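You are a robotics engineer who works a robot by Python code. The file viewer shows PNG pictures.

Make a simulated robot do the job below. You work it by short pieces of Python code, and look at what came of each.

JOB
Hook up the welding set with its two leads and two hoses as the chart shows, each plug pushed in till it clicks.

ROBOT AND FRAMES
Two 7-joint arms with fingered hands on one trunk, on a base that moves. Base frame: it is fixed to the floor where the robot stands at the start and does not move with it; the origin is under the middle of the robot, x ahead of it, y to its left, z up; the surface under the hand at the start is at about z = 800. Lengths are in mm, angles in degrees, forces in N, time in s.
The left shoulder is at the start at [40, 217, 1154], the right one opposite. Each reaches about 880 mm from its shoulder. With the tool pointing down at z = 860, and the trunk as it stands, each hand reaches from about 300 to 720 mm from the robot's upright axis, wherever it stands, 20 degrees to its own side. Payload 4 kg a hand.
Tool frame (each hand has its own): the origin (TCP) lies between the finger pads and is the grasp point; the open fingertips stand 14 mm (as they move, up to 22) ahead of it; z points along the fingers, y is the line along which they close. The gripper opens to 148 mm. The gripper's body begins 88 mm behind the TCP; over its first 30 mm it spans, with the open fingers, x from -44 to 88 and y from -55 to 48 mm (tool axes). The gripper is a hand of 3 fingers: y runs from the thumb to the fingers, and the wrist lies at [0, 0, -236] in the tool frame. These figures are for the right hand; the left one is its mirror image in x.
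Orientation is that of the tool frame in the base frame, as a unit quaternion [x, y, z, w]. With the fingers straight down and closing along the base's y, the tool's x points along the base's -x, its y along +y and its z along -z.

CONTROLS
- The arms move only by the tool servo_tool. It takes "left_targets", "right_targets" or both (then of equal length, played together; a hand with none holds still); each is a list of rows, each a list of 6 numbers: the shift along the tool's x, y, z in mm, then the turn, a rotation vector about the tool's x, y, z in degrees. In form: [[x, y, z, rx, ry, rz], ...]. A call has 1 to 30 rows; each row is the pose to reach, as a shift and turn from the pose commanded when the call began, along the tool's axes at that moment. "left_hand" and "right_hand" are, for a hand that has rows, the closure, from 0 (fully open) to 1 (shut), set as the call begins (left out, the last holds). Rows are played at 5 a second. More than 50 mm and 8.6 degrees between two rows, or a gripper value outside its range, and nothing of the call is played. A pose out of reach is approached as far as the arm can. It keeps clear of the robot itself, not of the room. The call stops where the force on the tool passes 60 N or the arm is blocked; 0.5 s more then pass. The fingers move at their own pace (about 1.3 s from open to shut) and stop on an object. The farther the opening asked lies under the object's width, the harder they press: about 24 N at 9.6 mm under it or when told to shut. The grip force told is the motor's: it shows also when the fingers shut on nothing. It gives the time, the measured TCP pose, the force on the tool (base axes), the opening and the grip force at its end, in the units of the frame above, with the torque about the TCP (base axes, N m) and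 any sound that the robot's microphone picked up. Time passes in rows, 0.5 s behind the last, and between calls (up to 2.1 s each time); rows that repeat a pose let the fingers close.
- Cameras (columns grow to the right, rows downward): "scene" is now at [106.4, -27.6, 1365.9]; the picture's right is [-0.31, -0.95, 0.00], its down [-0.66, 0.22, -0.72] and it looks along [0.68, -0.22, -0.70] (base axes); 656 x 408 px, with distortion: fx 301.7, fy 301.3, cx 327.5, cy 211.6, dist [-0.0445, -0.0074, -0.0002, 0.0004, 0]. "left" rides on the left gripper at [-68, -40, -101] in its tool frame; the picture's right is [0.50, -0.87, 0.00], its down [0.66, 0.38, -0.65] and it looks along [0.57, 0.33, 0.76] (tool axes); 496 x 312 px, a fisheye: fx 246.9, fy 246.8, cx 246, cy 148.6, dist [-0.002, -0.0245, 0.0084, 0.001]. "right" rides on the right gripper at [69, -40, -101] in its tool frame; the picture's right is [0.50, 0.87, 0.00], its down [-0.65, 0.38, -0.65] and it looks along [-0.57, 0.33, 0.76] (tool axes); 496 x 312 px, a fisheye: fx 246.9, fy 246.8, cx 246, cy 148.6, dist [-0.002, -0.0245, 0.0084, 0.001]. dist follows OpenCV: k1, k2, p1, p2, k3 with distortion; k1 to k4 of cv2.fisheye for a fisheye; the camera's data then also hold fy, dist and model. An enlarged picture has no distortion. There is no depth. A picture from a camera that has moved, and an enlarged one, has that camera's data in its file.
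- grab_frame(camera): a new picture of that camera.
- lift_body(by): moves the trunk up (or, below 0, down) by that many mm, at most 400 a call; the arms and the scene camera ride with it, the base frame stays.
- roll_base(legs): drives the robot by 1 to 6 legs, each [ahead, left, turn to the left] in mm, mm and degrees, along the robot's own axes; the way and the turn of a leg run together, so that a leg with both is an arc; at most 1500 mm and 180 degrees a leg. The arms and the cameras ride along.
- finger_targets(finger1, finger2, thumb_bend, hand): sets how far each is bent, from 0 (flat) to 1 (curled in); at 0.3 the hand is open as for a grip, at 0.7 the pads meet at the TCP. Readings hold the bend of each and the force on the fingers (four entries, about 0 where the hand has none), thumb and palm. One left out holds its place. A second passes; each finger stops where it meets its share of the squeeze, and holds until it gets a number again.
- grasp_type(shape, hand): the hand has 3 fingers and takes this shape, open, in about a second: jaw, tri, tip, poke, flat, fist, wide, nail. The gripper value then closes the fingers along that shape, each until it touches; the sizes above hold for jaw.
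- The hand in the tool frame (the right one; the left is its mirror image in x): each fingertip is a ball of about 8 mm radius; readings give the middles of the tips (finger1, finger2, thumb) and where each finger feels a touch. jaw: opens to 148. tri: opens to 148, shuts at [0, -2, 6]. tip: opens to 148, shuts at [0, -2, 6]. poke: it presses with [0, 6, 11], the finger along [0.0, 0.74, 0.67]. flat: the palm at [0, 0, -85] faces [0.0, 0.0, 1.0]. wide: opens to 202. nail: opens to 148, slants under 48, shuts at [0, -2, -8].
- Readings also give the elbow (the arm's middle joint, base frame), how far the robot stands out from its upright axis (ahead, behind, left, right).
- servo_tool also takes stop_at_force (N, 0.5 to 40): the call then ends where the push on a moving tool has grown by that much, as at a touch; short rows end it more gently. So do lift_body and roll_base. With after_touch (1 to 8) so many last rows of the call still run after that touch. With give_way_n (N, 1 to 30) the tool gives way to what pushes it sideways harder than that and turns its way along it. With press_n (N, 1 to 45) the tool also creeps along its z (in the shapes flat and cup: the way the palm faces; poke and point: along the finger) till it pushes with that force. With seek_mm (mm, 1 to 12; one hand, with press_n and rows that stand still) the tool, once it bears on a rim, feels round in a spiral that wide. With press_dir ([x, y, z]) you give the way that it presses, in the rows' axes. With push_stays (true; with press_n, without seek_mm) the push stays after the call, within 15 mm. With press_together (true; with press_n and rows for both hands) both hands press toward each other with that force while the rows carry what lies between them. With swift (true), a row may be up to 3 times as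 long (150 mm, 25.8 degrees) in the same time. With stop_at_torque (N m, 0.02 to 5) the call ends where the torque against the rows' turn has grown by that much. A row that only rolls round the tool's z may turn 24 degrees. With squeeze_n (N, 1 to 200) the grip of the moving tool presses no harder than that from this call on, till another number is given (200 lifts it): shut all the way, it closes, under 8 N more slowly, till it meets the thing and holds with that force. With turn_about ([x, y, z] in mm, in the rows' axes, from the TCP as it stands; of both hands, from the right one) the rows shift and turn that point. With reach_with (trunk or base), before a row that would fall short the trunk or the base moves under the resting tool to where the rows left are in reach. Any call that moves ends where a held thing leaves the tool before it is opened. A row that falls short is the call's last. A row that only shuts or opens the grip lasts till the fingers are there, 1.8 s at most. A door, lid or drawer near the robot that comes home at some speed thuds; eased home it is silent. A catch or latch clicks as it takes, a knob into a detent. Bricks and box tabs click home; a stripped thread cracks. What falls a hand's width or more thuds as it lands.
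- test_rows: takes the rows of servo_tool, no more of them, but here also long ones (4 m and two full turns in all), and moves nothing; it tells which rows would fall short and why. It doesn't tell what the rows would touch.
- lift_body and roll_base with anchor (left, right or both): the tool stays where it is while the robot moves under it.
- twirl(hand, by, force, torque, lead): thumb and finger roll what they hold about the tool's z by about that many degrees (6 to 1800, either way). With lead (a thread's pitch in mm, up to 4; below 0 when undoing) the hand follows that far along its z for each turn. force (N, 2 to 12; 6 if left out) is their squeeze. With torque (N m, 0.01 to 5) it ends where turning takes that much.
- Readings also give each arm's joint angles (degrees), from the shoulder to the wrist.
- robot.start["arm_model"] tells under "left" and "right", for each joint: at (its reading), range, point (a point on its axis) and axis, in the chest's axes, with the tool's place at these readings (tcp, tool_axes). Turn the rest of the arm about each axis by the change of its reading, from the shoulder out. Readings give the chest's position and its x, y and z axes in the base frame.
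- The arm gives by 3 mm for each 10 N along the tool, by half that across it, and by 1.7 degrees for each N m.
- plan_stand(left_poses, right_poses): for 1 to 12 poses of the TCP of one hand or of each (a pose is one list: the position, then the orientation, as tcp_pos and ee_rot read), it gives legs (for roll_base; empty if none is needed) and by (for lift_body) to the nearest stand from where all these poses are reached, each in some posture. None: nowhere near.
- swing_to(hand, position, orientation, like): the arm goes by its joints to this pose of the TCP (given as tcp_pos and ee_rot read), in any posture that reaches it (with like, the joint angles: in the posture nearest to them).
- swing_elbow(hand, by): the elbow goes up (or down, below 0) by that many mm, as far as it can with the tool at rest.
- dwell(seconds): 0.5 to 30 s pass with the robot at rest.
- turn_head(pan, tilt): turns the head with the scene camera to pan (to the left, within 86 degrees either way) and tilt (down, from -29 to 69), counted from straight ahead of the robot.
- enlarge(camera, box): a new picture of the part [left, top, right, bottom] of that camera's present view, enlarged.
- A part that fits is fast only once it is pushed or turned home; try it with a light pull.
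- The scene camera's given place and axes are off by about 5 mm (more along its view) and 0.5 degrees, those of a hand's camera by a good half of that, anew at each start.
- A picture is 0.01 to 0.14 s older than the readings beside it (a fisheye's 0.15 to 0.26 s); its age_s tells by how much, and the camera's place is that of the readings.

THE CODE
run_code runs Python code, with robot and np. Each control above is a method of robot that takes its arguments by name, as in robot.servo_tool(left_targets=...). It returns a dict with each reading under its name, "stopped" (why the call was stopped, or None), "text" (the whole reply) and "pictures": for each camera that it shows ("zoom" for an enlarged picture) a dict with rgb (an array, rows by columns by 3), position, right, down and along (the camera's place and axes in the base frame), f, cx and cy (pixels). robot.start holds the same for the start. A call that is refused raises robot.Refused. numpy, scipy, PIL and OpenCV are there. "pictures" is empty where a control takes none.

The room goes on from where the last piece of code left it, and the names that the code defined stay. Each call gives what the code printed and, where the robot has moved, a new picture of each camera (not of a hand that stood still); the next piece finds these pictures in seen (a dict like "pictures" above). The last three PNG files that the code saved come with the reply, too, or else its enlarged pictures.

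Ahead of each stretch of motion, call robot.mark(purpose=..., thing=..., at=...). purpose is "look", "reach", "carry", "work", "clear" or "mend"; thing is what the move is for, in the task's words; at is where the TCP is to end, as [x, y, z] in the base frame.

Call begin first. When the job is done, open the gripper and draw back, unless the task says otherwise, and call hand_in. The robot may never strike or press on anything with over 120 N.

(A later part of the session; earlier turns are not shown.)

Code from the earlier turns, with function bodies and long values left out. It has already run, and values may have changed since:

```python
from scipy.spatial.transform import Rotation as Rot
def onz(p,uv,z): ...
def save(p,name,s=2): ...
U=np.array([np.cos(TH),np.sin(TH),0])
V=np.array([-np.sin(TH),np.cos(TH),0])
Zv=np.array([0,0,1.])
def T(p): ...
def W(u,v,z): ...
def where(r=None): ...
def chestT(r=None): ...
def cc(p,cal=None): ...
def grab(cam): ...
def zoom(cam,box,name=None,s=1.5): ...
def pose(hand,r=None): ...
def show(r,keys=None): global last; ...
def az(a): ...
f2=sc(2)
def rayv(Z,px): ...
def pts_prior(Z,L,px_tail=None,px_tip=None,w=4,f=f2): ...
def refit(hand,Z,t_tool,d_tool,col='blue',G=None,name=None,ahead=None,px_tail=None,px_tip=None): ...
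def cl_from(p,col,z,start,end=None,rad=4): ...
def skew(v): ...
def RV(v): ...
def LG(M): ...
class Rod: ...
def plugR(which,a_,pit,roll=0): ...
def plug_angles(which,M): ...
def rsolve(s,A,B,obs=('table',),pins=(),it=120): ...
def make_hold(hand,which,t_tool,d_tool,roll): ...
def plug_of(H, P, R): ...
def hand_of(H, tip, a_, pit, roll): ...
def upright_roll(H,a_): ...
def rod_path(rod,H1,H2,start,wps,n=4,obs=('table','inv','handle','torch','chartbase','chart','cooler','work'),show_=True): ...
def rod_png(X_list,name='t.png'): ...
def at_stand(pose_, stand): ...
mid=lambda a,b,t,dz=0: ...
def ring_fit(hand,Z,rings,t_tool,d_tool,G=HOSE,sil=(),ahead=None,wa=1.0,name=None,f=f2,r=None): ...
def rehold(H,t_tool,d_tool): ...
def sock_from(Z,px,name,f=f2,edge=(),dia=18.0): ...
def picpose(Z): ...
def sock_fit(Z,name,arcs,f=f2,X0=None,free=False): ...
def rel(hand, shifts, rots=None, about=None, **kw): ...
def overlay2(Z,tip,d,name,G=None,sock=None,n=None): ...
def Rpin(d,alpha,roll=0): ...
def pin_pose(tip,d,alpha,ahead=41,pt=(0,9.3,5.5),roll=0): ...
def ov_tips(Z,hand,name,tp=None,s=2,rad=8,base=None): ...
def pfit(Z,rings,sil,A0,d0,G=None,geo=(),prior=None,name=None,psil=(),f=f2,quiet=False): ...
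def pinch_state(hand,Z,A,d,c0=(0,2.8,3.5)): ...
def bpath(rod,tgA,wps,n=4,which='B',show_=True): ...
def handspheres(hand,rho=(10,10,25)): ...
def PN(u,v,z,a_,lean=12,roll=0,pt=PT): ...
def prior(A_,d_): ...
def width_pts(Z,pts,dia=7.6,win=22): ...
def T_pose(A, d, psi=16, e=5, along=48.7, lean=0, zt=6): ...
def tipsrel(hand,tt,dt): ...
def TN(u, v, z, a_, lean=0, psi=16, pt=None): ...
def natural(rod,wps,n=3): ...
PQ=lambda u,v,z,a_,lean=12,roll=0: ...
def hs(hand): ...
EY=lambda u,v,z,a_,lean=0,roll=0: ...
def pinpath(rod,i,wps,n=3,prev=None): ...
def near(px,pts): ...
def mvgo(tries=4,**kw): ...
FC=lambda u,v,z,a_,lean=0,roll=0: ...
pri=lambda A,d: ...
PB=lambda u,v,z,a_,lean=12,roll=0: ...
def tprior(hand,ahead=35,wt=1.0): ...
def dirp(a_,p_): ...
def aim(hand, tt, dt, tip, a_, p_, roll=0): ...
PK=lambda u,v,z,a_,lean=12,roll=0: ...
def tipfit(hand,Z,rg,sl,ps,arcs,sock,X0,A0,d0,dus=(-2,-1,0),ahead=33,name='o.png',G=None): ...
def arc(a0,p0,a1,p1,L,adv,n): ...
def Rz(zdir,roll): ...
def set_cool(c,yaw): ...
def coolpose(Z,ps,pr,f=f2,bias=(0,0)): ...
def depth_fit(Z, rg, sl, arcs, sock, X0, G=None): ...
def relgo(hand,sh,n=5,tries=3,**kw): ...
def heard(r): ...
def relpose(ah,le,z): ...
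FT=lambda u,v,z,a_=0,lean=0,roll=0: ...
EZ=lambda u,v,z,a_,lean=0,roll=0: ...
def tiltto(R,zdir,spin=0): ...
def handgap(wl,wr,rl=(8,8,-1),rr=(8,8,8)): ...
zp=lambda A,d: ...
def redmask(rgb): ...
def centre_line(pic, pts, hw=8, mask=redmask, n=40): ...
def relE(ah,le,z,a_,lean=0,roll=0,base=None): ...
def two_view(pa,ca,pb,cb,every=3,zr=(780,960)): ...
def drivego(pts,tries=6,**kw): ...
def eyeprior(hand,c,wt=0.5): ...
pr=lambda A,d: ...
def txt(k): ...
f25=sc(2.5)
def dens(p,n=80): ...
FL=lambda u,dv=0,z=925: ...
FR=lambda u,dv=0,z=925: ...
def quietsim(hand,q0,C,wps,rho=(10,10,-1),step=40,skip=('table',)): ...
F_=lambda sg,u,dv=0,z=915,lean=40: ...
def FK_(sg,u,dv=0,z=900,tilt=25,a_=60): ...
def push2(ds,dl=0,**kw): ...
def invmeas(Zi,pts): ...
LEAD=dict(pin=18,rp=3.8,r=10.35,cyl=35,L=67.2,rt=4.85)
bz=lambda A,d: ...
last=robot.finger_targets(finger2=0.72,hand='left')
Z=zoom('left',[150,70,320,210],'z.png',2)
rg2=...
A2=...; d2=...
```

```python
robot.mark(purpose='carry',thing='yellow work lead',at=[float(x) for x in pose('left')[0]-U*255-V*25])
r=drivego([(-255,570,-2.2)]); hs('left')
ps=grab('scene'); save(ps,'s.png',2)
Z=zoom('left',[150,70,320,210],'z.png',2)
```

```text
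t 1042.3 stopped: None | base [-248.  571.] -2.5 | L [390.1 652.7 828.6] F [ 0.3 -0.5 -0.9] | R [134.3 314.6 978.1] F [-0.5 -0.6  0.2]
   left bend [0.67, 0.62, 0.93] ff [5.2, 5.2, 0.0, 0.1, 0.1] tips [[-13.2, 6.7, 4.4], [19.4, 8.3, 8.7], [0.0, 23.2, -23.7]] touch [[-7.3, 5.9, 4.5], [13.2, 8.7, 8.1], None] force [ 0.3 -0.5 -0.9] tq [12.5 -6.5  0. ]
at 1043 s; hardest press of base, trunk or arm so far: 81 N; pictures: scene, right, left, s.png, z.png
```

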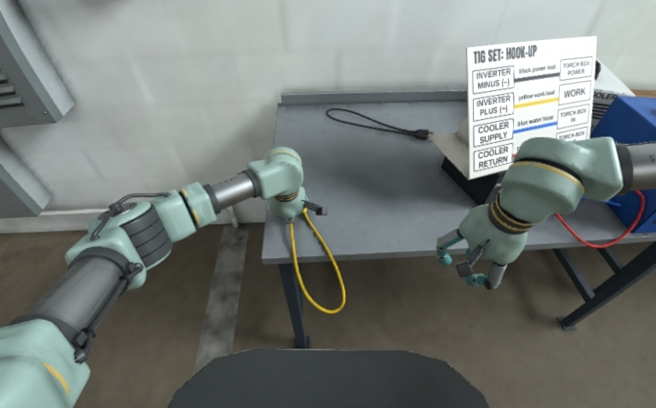

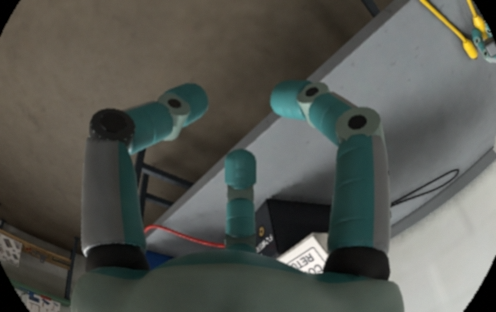

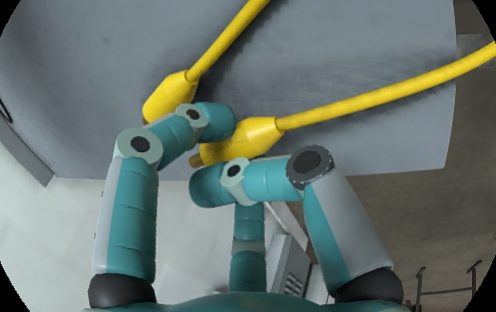

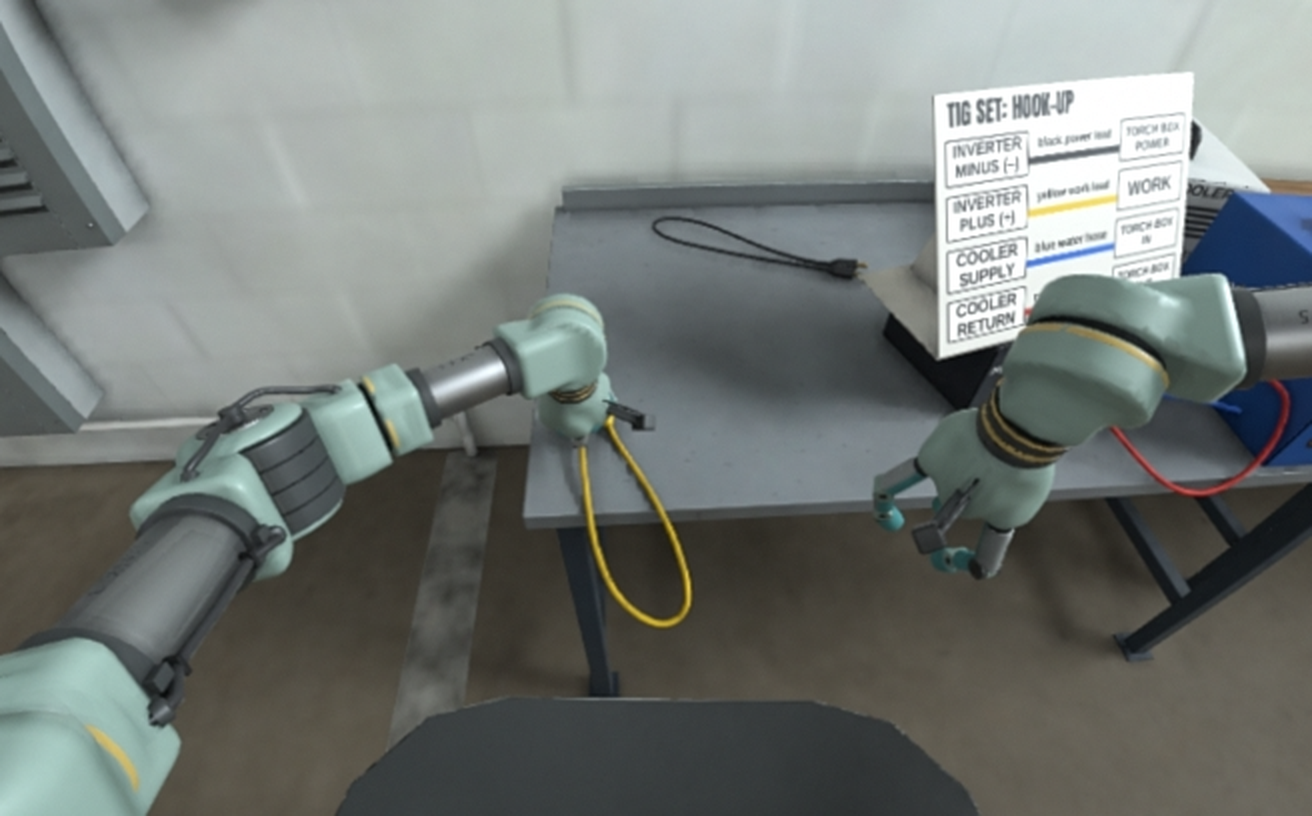

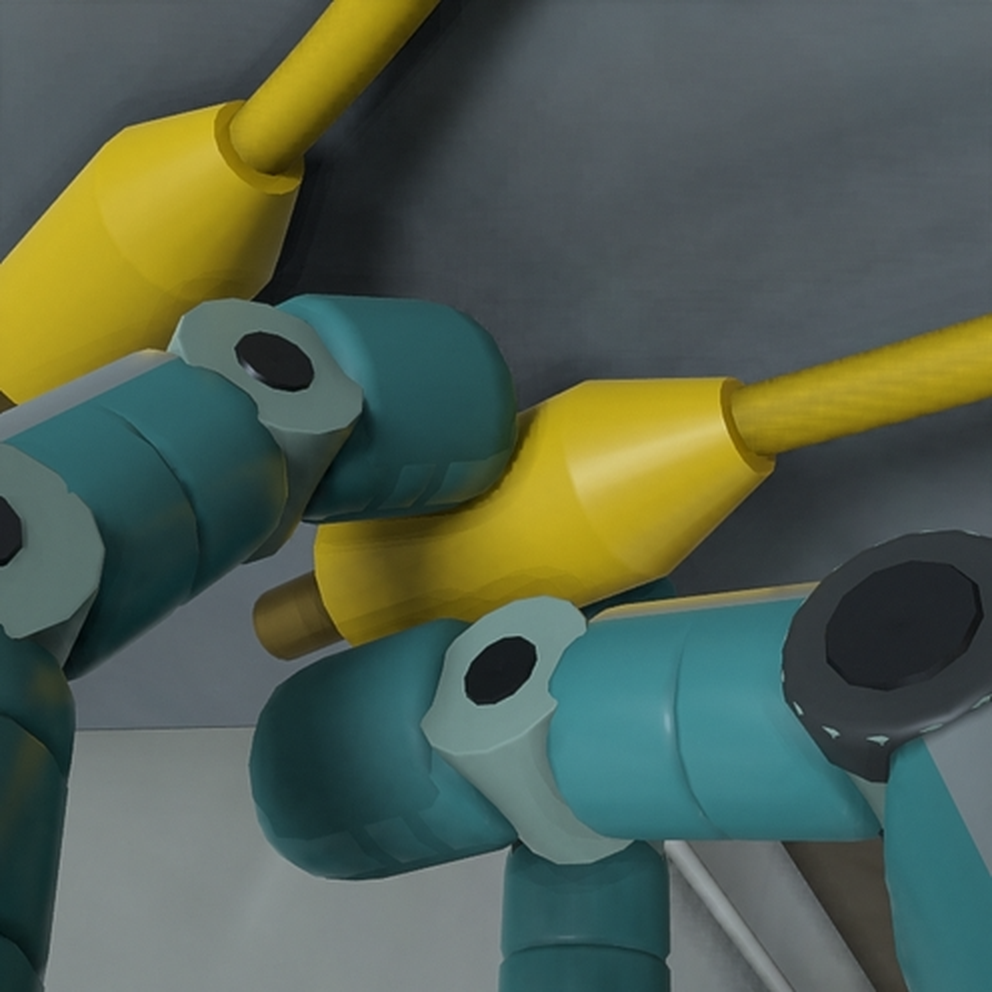

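```python
Zs=zoom('scene',[270,195,380,325],'zs.png',2)
ymask=lambda im:(im[...,0].astype(int)-im[...,2]>50)&(im[...,1].astype(int)-im[...,2]>35)
for z in (805,780,755): print(z,[T(onz(cc(ps),f2(*p),z))[:2].round().tolist() for p in [(615,432),(640,475),(665,520),(683,560),(689,595),(680,618),(660,625)]])
```

```text
805 [[410.0, 607.0], [334.0, 573.0], [263.0, 544.0], [207.0, 525.0], [163.0, 520.0], [136.0, 532.0], [129.0, 554.0]]
780 [[432.0, 609.0], [353.0, 574.0], [279.0, 543.0], [221.0, 523.0], [175.0, 519.0], [147.0, 531.0], [139.0, 554.0]]
755 [[454.0, 611.0], [372.0, 574.0], [296.0, 542.0], [235.0, 521.0], [187.0, 517.0], [158.0, 529.0], [150.0, 553.0]]
at 1043 s; hardest press of base, trunk or arm so far: 81 N; pictures: zs.png
```

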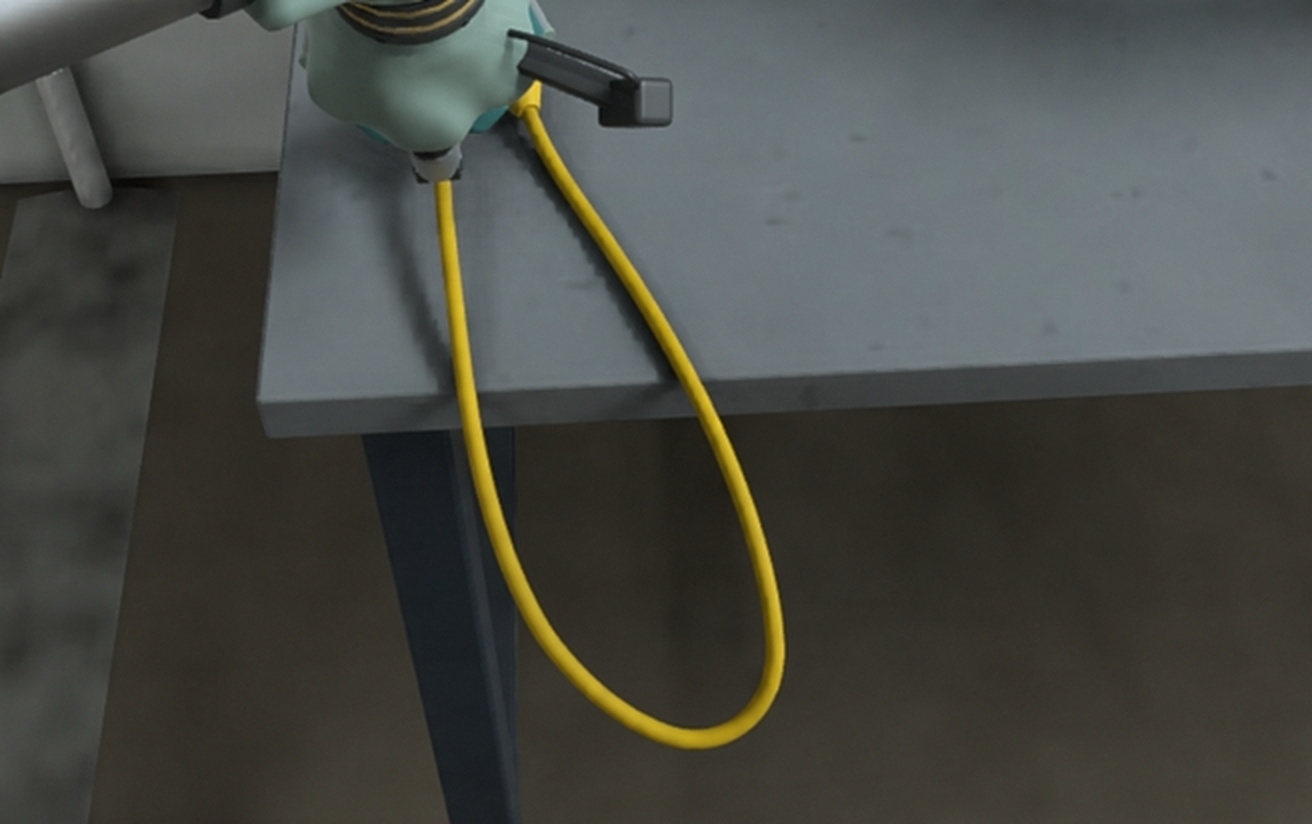

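```python
wr=[EZ(170,450,930,18,12),EZ(222,526,850,20,14)]
print(quietsim('right',last['right_joint angles'],chestT(last),wr+[EZ(230,530,795,20,14)],skip=()),handgap(pose('left'),EZ(230,530,795,20,14)),handgap(pose('left'),wr[-1]))
robot.mark(purpose='reach',thing='yellow work lead (right leg)',at=[float(x) for x in EZ(230,530,795,20,14)[0]])
last=robot.finger_targets(finger1=0.58,finger2=0.58,thumb_bend=0.97,hand='right'); hs('right')
r=mvgo(right=wr,step=40); hs('right'); hs('left')
pr=grab('right'); save(pr,'r.png',2.5)
```

```text
(array([  80.6,   14.3, -119.1,   96.3, -137.4,   65.1, -123.6]), 0, 13, (24, 'table', 'finger', 9)) (76, 'cam', 'body') (81, 'cam', 'finger')
   right bend [0.57, 0.57, 0.98] ff [0.0, 0.0, 0.0, 0.0, 0.1] tips [[28.1, 16.3, 6.5], [-28.4, 16.2, 5.1], [-0.2, 25.2, -33.7]] touch None force [-0.2  0.5  0.6] tq [ 15.6 -16.1   0. ]
right at [219.5 527.  843.1] err [-0.2  1.8 -0.1] deg 0.2 elbow [ 133.1  265.  1211.1] q [88.9, 15.7, -119.7, 106.0, -134.8, 68.1, -119.8]
t 1048.1 stopped: None | base [-248.  571.] -2.5 | L [391.9 653.4 827.8] F [ 0.4  0.1 -1.6] | R [219.5 527.  843.1] F [-0.   0.4 -0.5]
   right bend [0.57, 0.57, 0.98] ff [0.0, 0.1, 0.0, 0.1, 0.0] tips [[28.1, 16.3, 6.5], [-28.4, 16.2, 5.1], [0.3, 26.9, -32.8]] touch None force [-0.   0.4 -0.5] tq [-16.1 -15.6  20. ]
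   left bend [0.67, 0.62, 0.92] ff [5.2, 5.3, 0.0, 0.1, 0.0] tips [[-13.2, 6.7, 4.4], [19.3, 7.4, 8.8], [0.0, 23.2, -23.7]] touch [[-7.9, 5.6, 5.0], [12.8, 8.0, 8.1], None] force [ 0.4  0.1 -1.6] tq [-28.6  -9.   20. ]
at 1048 s; hardest press of base, trunk or arm so far: 81 N; pictures: scene, right, r.png
```

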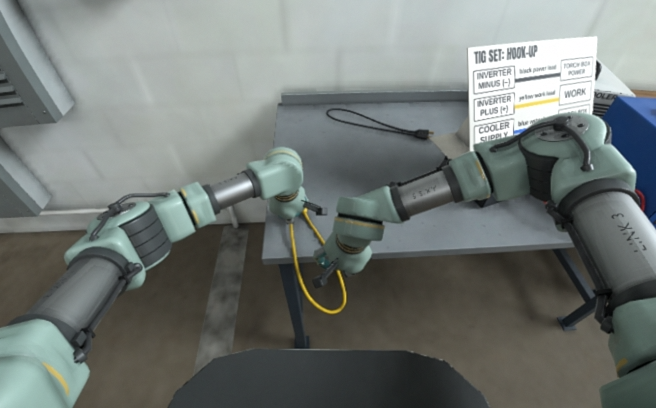

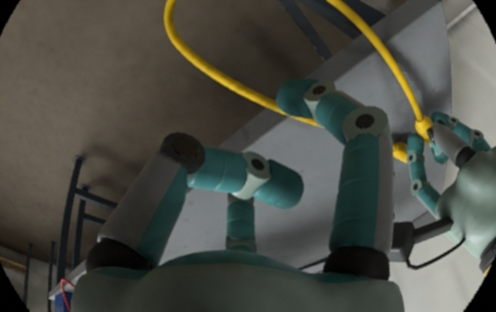

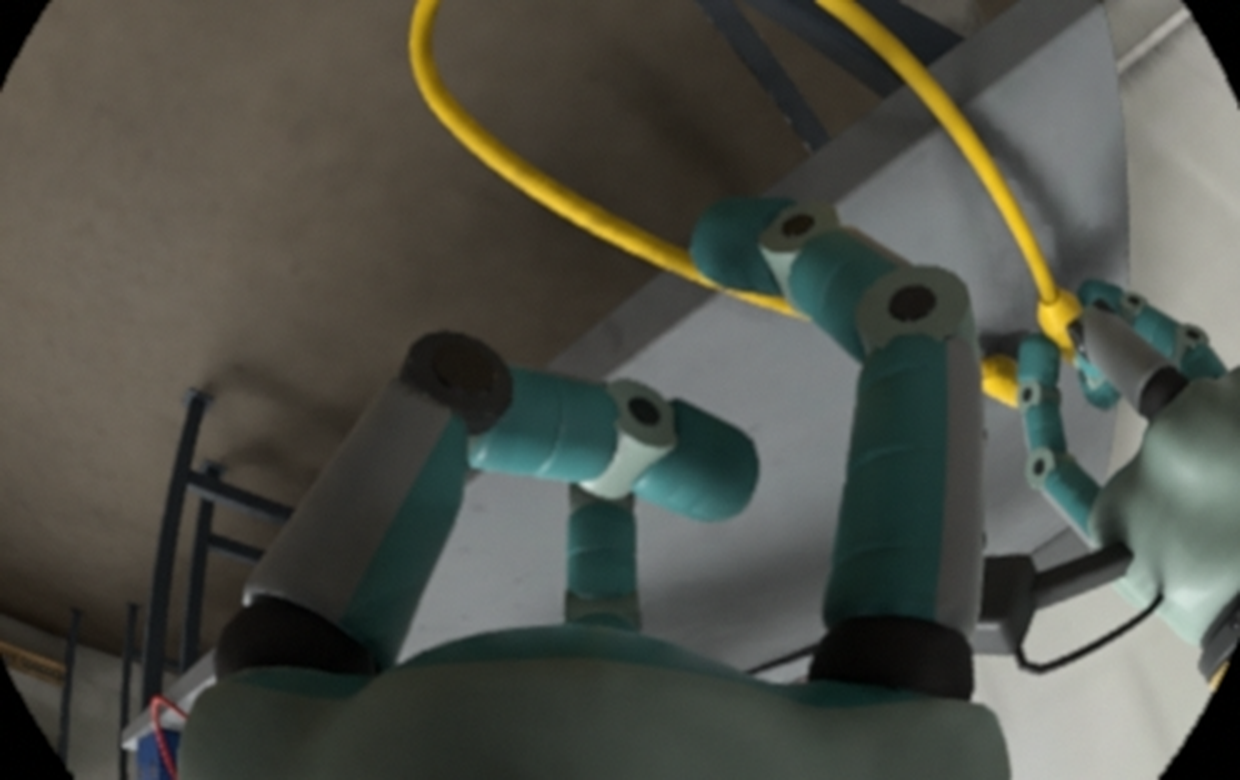

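```python
ca=centre_line(Zs,[f2(*p) for p in [(560,175),(620,263),(690,380),(740,490),(768,580),(776,650),(765,700),(730,733)]],hw=9,mask=ymask,n=60)
cb=centre_line(pr,[f25(*p) for p in [(428,3),(421,50),(440,100),(490,150),(560,200),(630,240),(690,268),(750,297),(800,313)]],hw=7,mask=ymask,n=120)
Y=two_view(Zs,ca,pr,cb,3,zr=(740,840)); print(Y.round())
```

```text
[[280. 551. 812.]
 [264. 546. 816.]
 [252. 541. 814.]
 [245. 536. 804.]
 [233. 532. 802.]
 [222. 528. 798.]
 [211. 525. 794.]
 [201. 523. 789.]
 [191. 520. 784.]
 [183. 519. 774.]
 [174. 519. 766.]
 [166. 523. 756.]
 [160. 530. 750.]]
at 1048 s; hardest press of base, trunk or arm so far: 81 N; pictures: none, as the robot has not moved
```

```python
r=mvgo(right=[EZ(229,530.5,815,20,16),EZ(231,531.5,797,20,16)],step=18,hold=1,stop_at_force=3); hs('right')
last=robot.finger_targets(finger1=0.73,finger2=0.73,hand='right'); hs('right')
pr=grab('right'); save(pr,'r.png',2.5)
```

```text
right at [229.5 528.4 791.2] err [ 0.6 -2.4  1.1] deg 0.5 elbow [ 129.5  273.  1170.6] q [82.4, 14.5, -121.3, 99.4, -140.1, 63.7, -118.4]
t 1050.8 stopped: None | base [-248.  571.] -2.5 | L [391.9 653.3 827.7] F [-0.2  0.2  0. ] | R [229.5 528.4 791.2] F [-0.2  0.2 -0.2]
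   right bend [0.57, 0.57, 0.97] ff [0.0, 0.0, 0.1, 0.0, 0.1] tips [[28.1, 16.3, 6.5], [-28.4, 16.2, 5.1], [0.3, 26.9, -32.8]] touch None force [-0.2  0.2 -0.2] tq [  9.  -28.6 -10. ]
   right bend [0.69, 0.7, 0.97] ff [0.0, 0.0, 0.1, 0.0, 0.1] tips [[8.8, 4.8, 5.5], [-9.6, 4.9, 5.6], [0.3, 26.9, -32.8]] touch None force [0.7 0.4 0.1] tq [-41.2  -2.5 -20. ]
at 1053 s; hardest press of base, trunk or arm so far: 81 N; pictures: scene, right, r.png
```

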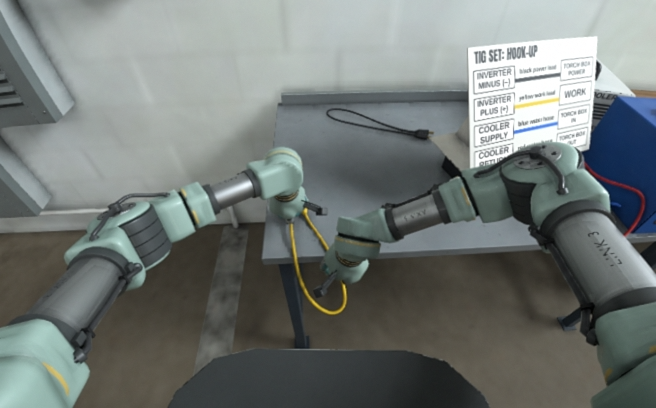

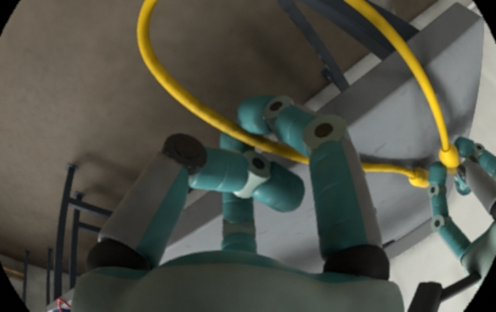

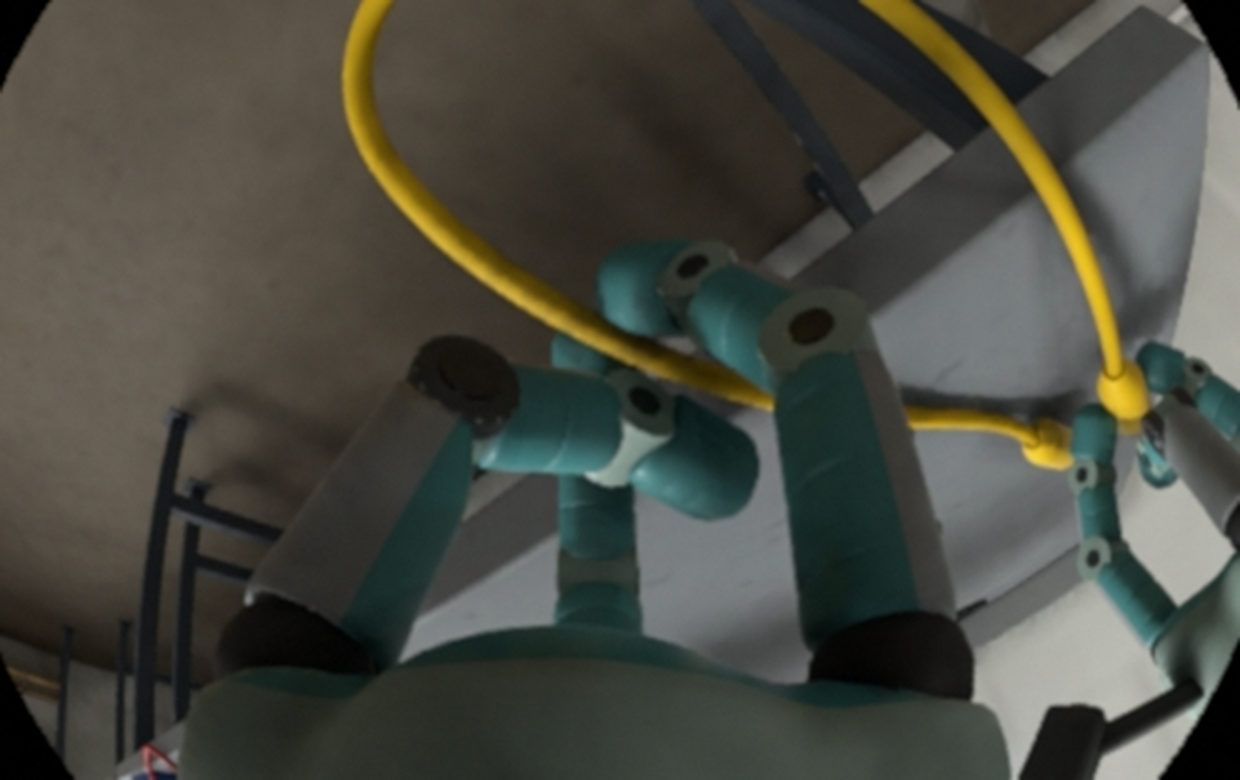

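```python
Pl,Rl=pose('left'); 
def rotpose(pr_,about,deg,shift):
    Q=Rot.from_rotvec(Zv*np.radians(deg)); return (about+Q.apply(pr_[0]-about)+shift,Q*pr_[1])
PIV=Pl+Rl.apply([2.6,8.7,3.7]); print(T(PIV))
Pr=pose('right')
wl=[rotpose((Pl,Rl),PIV,-3,Zv*40-U*8),rotpose((Pl,Rl),PIV,-12,Zv*125-U*50+V*10)]
wr=[rotpose(Pr,PIV,-3,Zv*58-U*8),rotpose(Pr,PIV,-14,Zv*165-U*50+V*10)]
print(quietsim('left',last['left_joint angles'],chestT(last),wl),quietsim('right',last['right_joint angles'],chestT(last),wr),handgap(wl[-1],wr[-1]))
robot.mark(purpose='carry',thing='yellow work lead',at=[float(x) for x in wl[-1][0]])
r=mvgo(left=wl,right=wr,step=14,hold=1); hs('left'); hs('right')
Z=zoom('left',[150,70,320,210],'z.png',2); pr=grab('right'); save(pr,'r.png',2.5)
```

```text
[401.  656.9 827.2]
(array([  73.9,   27.6,  -76.3,   95.5,   92.3, -106.1,   94.8]), 0, 44, (375, 'chartbase', 'cam', 0)) (array([  99.1,    7.7, -109.9,  119.4, -132.7,   86.7,  -98. ]), 0, 25, (289, 'chart', 'elbow', 0)) (81, 'cam', 'finger')
left at [341.4 665.  952.2] err [ 0.1 -0.2 -0.5] deg 0.1 elbow [ 125.7  919.3 1152.3] q [74.4, 28.3, -76.8, 97.1, 92.7, -106.5, 96.0]
right at [152.4 585.3 956.1] err [-1.1  1.4 -0.3] deg 0.2 elbow [ 141.   324.2 1285.3] q [99.9, 6.9, -110.0, 120.3, -132.7, 87.0, -96.6]
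t 1057.8 stopped: None | base [-248.  571.] -2.5 | L [341.4 665.  952.2] F [-0.9 -1.2 -0.6] | R [152.4 585.3 956.1] F [ 0.7 -0.4 -0.4]
   left bend [0.67, 0.62, 0.93] ff [5.3, 5.4, 0.0, 0.0, 0.0] tips [[-13.2, 6.7, 4.4], [19.3, 7.4, 8.8], [0.0, 23.2, -23.7]] touch [[-7.7, 5.0, 5.1], [12.9, 7.7, 8.0], None] force [-0.9 -1.2 -0.6] tq [ 7.  44.2 10. ]
   right bend [0.71, 0.71, 0.98] ff [0.1, 0.1, 0.1, 0.2, 0.0] tips [[7.3, 1.8, 3.3], [-7.6, 3.0, 4.2], [0.0, 26.6, -36.7]] touch None force [ 0.7 -0.4 -0.4] tq [-31.6   0.5 -30. ]
at 1058 s; hardest press of base, trunk or arm so far: 81 N; pictures: scene, right, left, z.png, r.png
```

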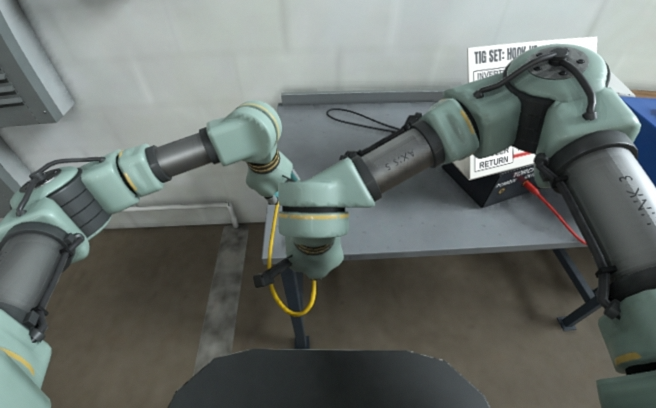

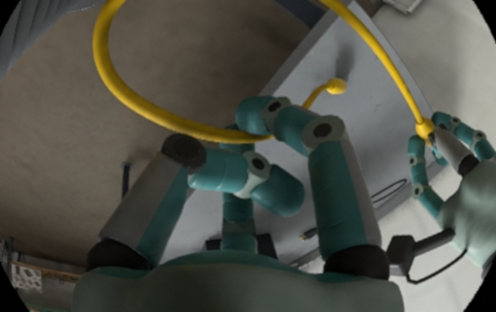

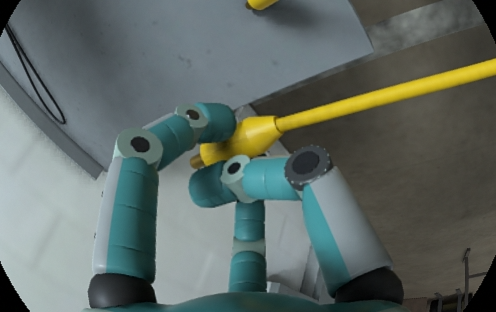

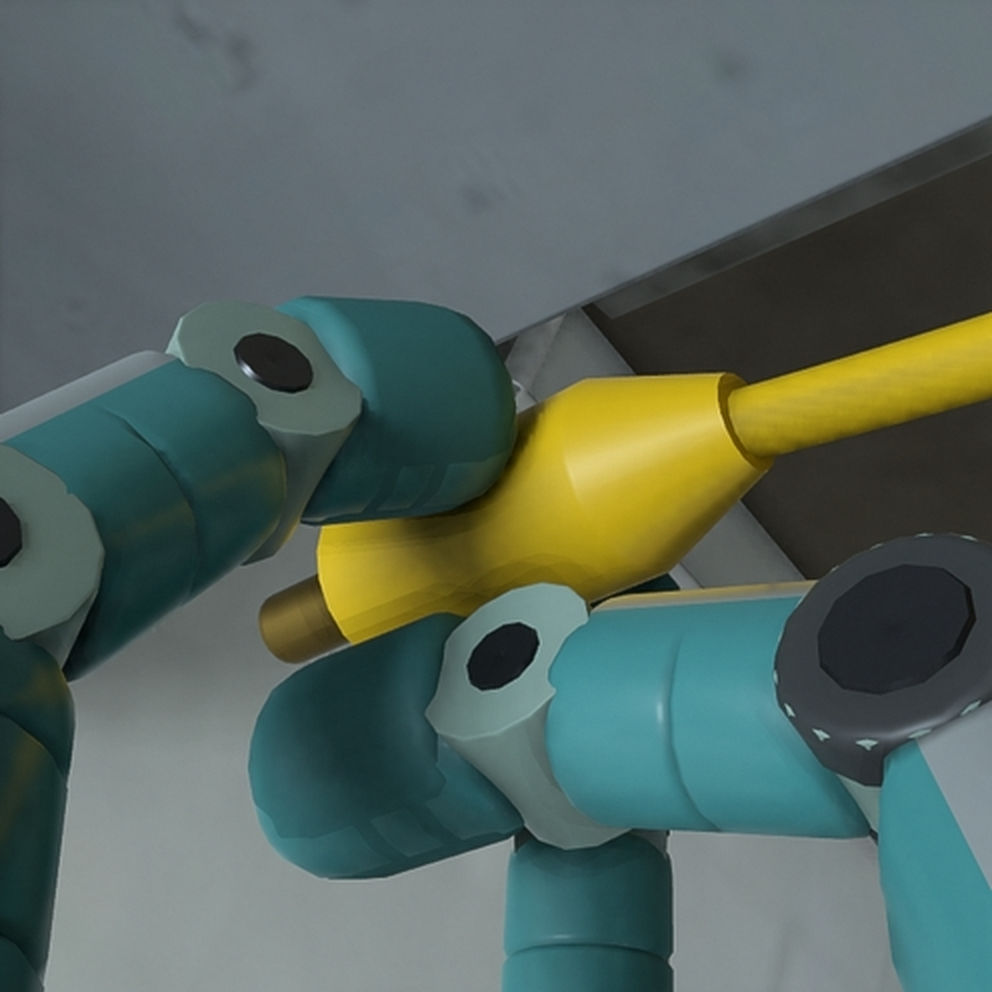

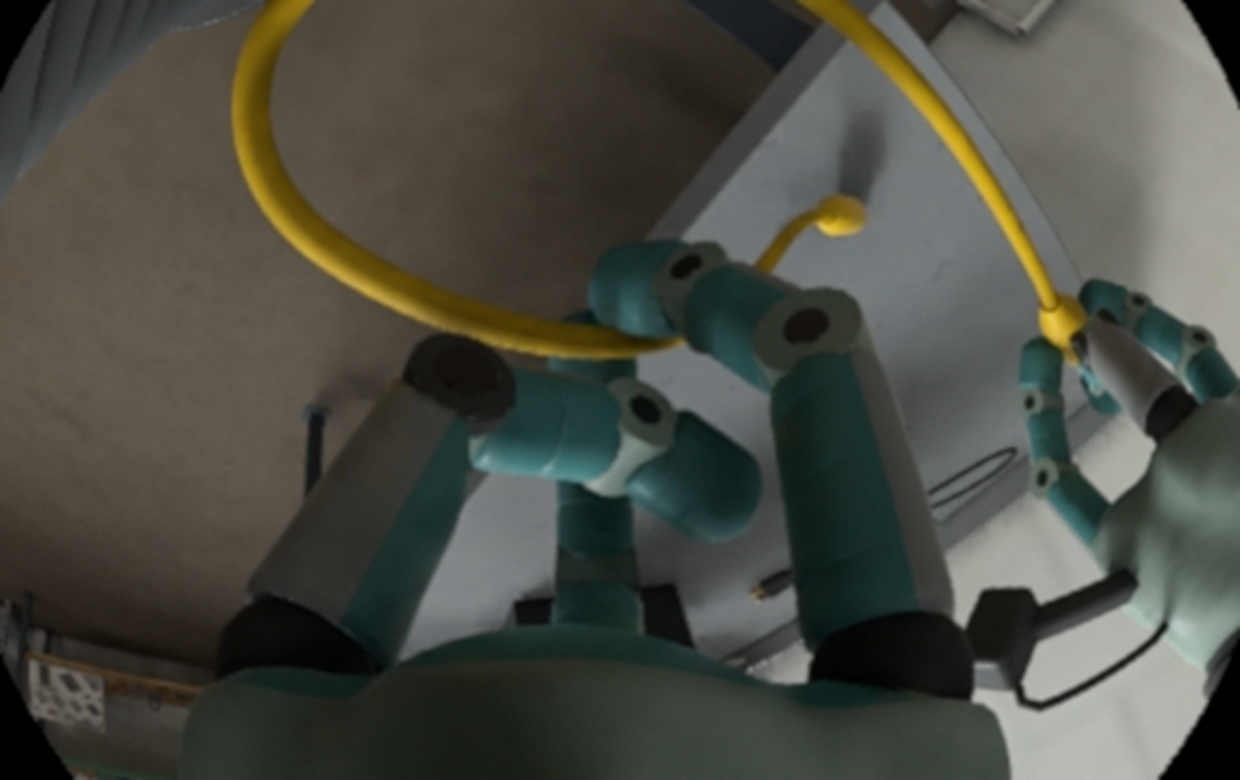

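```python
pl=grab('left'); save(pl,'l.png',2.5)
rg2={'tail':[(728,373),(717,398),(724,438),(746,465),(768,468)],'face':[(319,530),(318,570),(330,610),(350,642)],'tip':[(268,600),(259,622),(268,650),(288,663)],'cone':[(584,379),(565,440),(575,500),(610,565)]}
A2,d2,g2=pfit(Z,rg2,[(530,410),(565,388)],pose('left')[0]+pose('left')[1].apply([6,43,14]),az(2),G=LEAD,prior=tprior('left',38),psil=[(285,590),(308,578),(310,657),(335,647)],name='o.png')
pinch_state('left',Z,A2,d2,c0=(2,8,6.3))
for z in (820,840,860): print(z,T(onz(cc(pr),f25(842,215),z)),T(onz(cc(pl),(263,1),z)))
```

```text
pfit rms 0.47 tip [388.1 669.2 956.8] az 3.0 pitch 5.7 {}
  in hand: tip [ 7.8 43.  11.3] a_rel 13.9 yaw 8.7 ahead 35.6 pivot [2.4 8.8 2.7]
820 [337.  615.9 820. ] [343.9 624.3 820. ]
840 [314.5 618.6 840. ] [336.2 622.5 840. ]
860 [292.  621.3 860. ] [328.5 620.7 860. ]
at 1058 s; hardest press of base, trunk or arm so far: 81 N; pictures: l.png, o.png
```

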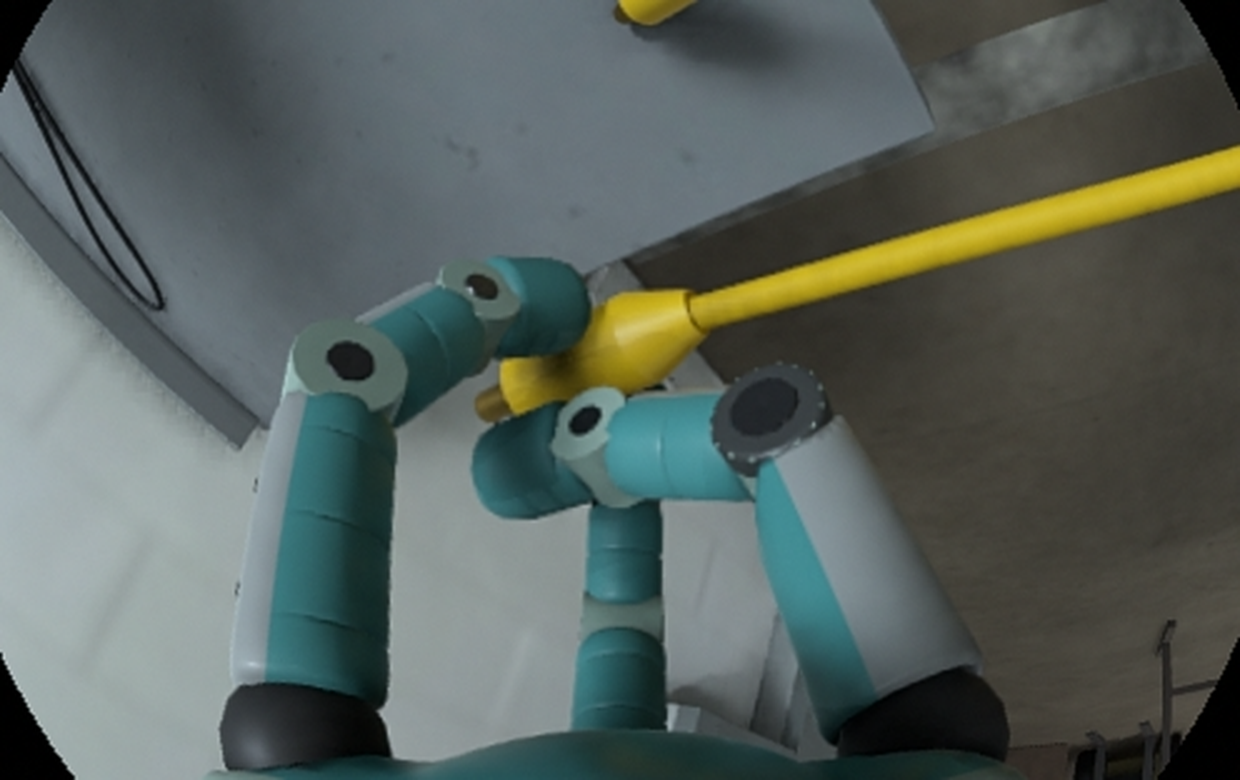

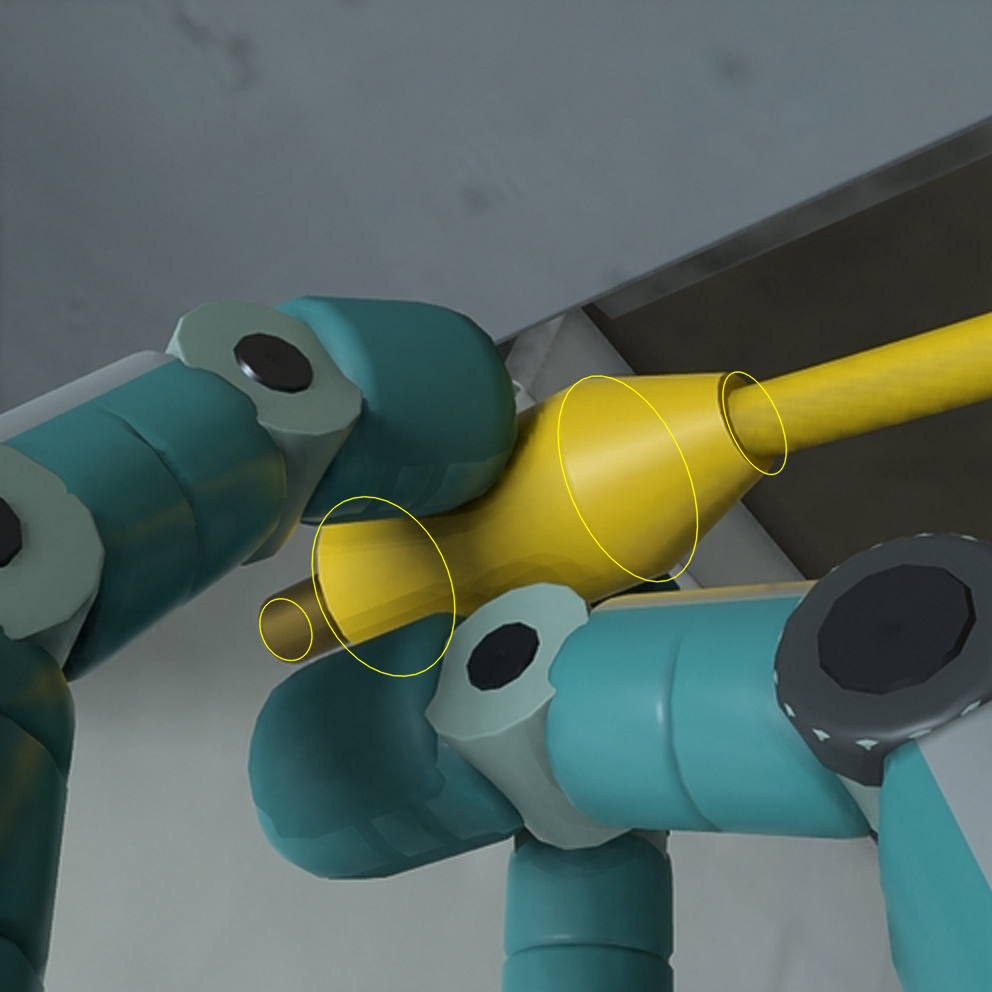

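```python
Pl=pose('left'); Pr=pose('right'); PIV=Pl[0]+Pl[1].apply([2.4,8.8,2.7])
wl=[rotpose(Pl,PIV,0,Zv*42-U*12),rotpose(Pl,PIV,-1,Zv*50-U*52+V*20)]
wr=[rotpose(Pr,PIV,0,Zv*48-U*12),rotpose(Pr,PIV,-1,Zv*62-U*52+V*20)]
ql,*a=quietsim('left',last['left_joint angles'],chestT(last),wl); print(ql.round(),a); qr,*a=quietsim('right',last['right_joint angles'],chestT(last),wr); print(qr.round(),a)
(u0,v0),h0=where(); 
for w in (wl[-1],wr[-1]): print(Rot.from_rotvec([0,0,-np.radians(h0)]).apply(T(w[0])-[u0,v0,0]).round())
robot.mark(purpose='carry',thing='yellow work lead to INVERTER PLUS',at=[float(x) for x in W(262,-450,861)])
r=mvgo(left=wl,right=wr,step=12,hold=1); hs('left'); hs('right')
Z=zoom('left',[150,70,320,210],'z.png',2); pr=grab('right'); save(pr,'r.png',2.5)
```

```text
[  80.   34.  -78.  111.  102. -112.  105.] [0, 33, (423, 'chart', 'finger', 0)]
[ 106.    2. -102.  126. -126.   94.  -91.] [0, 18, (346, 'chart', 'elbow', 0)]
[ 532.  138. 1002.]
[ 345.   53. 1018.]
left at [ 288.4  683.7 1002.5] err [-1.  -1.6  0.3] deg 0.3 elbow [ 117.6  957.9 1193.2] q [81.2, 34.6, -79.2, 111.8, 102.3, -111.4, 106.5]
right at [  99.2  607.9 1018.3] err [ 0.1 -0.9  0.2] deg 0.3 elbow [ 131.8  355.7 1329. ] q [106.1, 2.1, -101.6, 126.4, -126.3, 94.2, -90.5]
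t 1061.1 stopped: None | base [-248.  571.] -2.5 | L [ 288.4  683.7 1002.5] F [ 0.1  0.6 -0.3] | R [  99.2  607.9 1018.3] F [-0.1  0.8 -1.2]
   left bend [0.67, 0.62, 0.93] ff [5.2, 5.3, 0.0, 0.1, 0.0] tips [[-13.2, 6.7, 4.4], [19.3, 7.4, 8.8], [0.0, 23.2, -23.7]] touch [[-7.3, 5.9, 5.5], [12.9, 8.4, 7.6], None] force [ 0.1  0.6 -0.3] tq [ 12.5  -6.5 -10. ]
   right bend [0.71, 0.71, 1.0] ff [0.0, 0.1, 0.1, 0.0, 0.0] tips [[7.3, 1.8, 3.3], [-7.6, 3.0, 4.2], [-0.2, 26.5, -35.9]] touch None force [-0.1  0.8 -1.2] tq [ 19.6  37.6 -40. ]
at 1064 s; hardest press of base, trunk or arm so far: 81 N; pictures: scene, right, left, z.png, r.png
```

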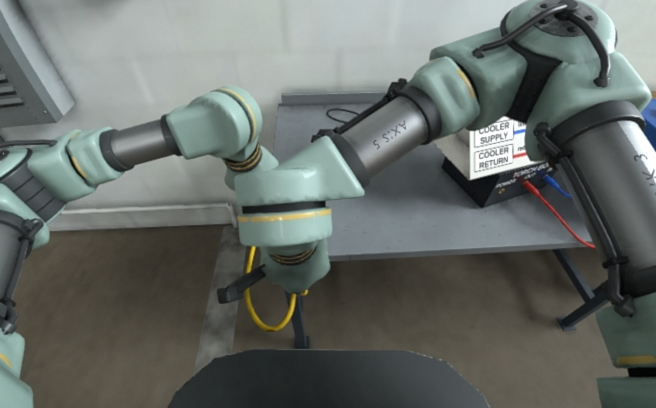

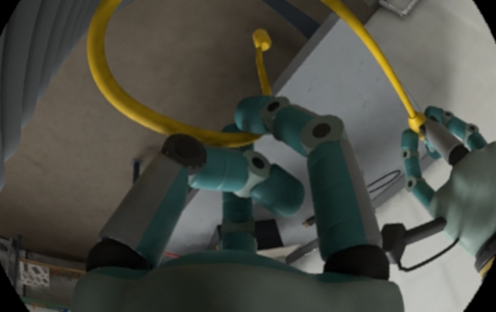

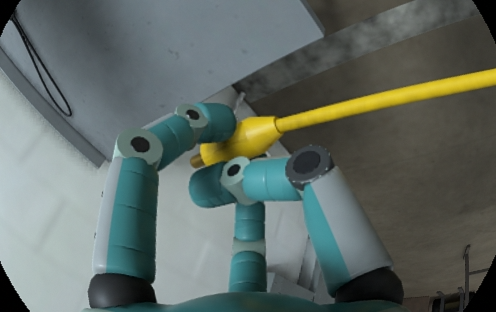

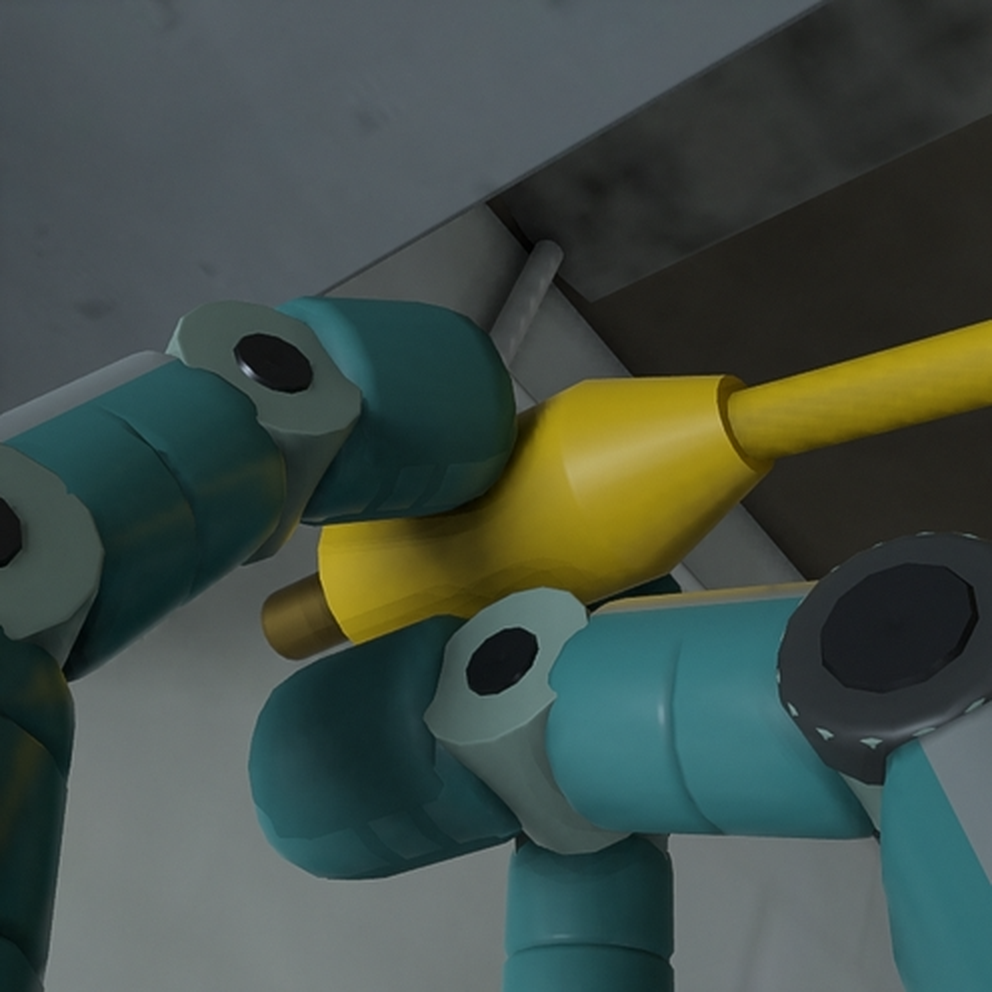

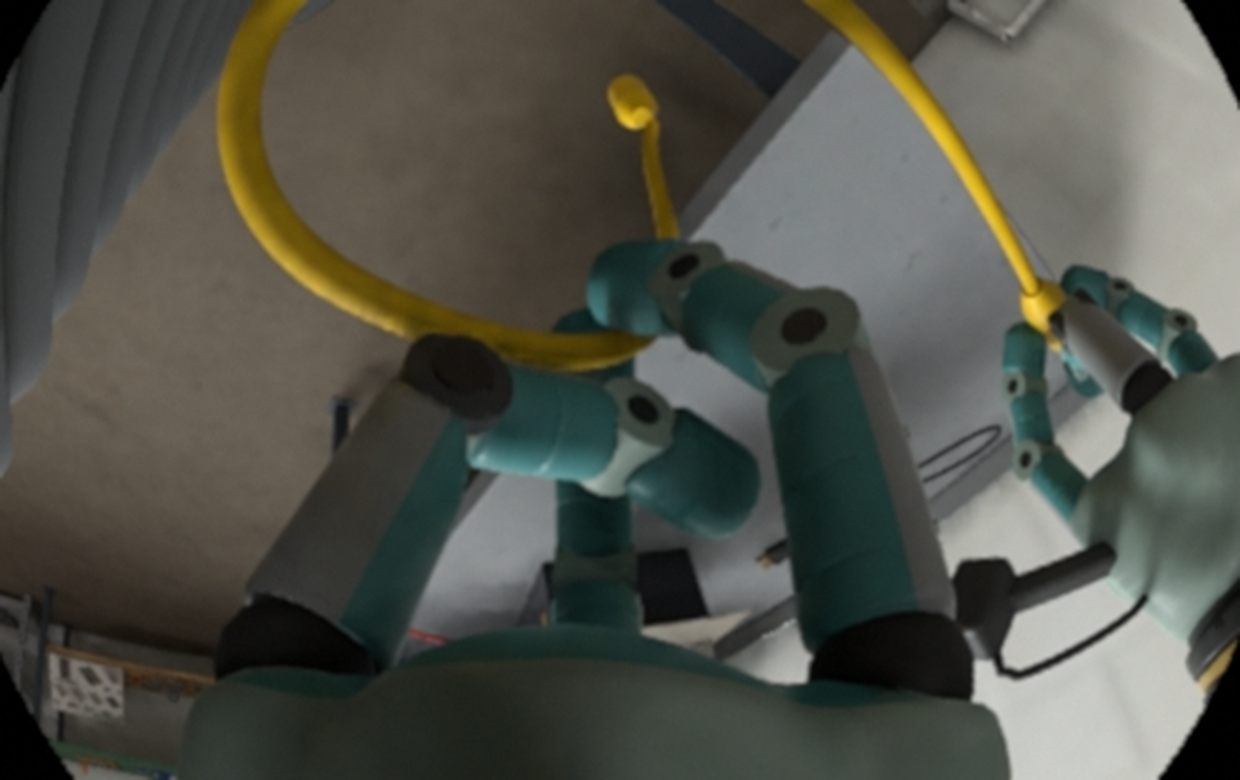

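```python
r=drivego([(-335,380,-2.5),(-335,-565,-2.5)]); hs('left'); hs('right')
Z=zoom('left',[150,70,320,210],'z.png',2)
```

```text
t 1073.5 stopped: None | base [-337. -539.] -3.9 | L [ 205.  -440.3 1002.7] F [-0.5 -0.6 -0.5] | R [  12.3 -512.4 1018.3] F [ 0.6 -0.6 -0.4]
   left bend [0.67, 0.62, 0.94] ff [5.2, 5.3, 0.0, 0.1, 0.0] tips [[-13.2, 6.7, 4.4], [19.3, 7.4, 8.8], [0.0, 23.2, -23.7]] touch [[-7.4, 5.9, 4.4], [13.0, 8.1, 7.4], None] force [-0.5 -0.6 -0.5] tq [-3.   9.5 10. ]
   right bend [0.71, 0.71, 0.98] ff [0.0, 0.1, 0.0, 0.0, 0.0] tips [[7.3, 1.8, 3.3], [-7.6, 3.0, 4.2], [0.2, 25.9, -37.6]] touch None force [ 0.6 -0.6 -0.4] tq [16.1 15.6 20. ]
at 1075 s; hardest press of base, trunk or arm so far: 81 N; pictures: scene, right, left, z.png
```

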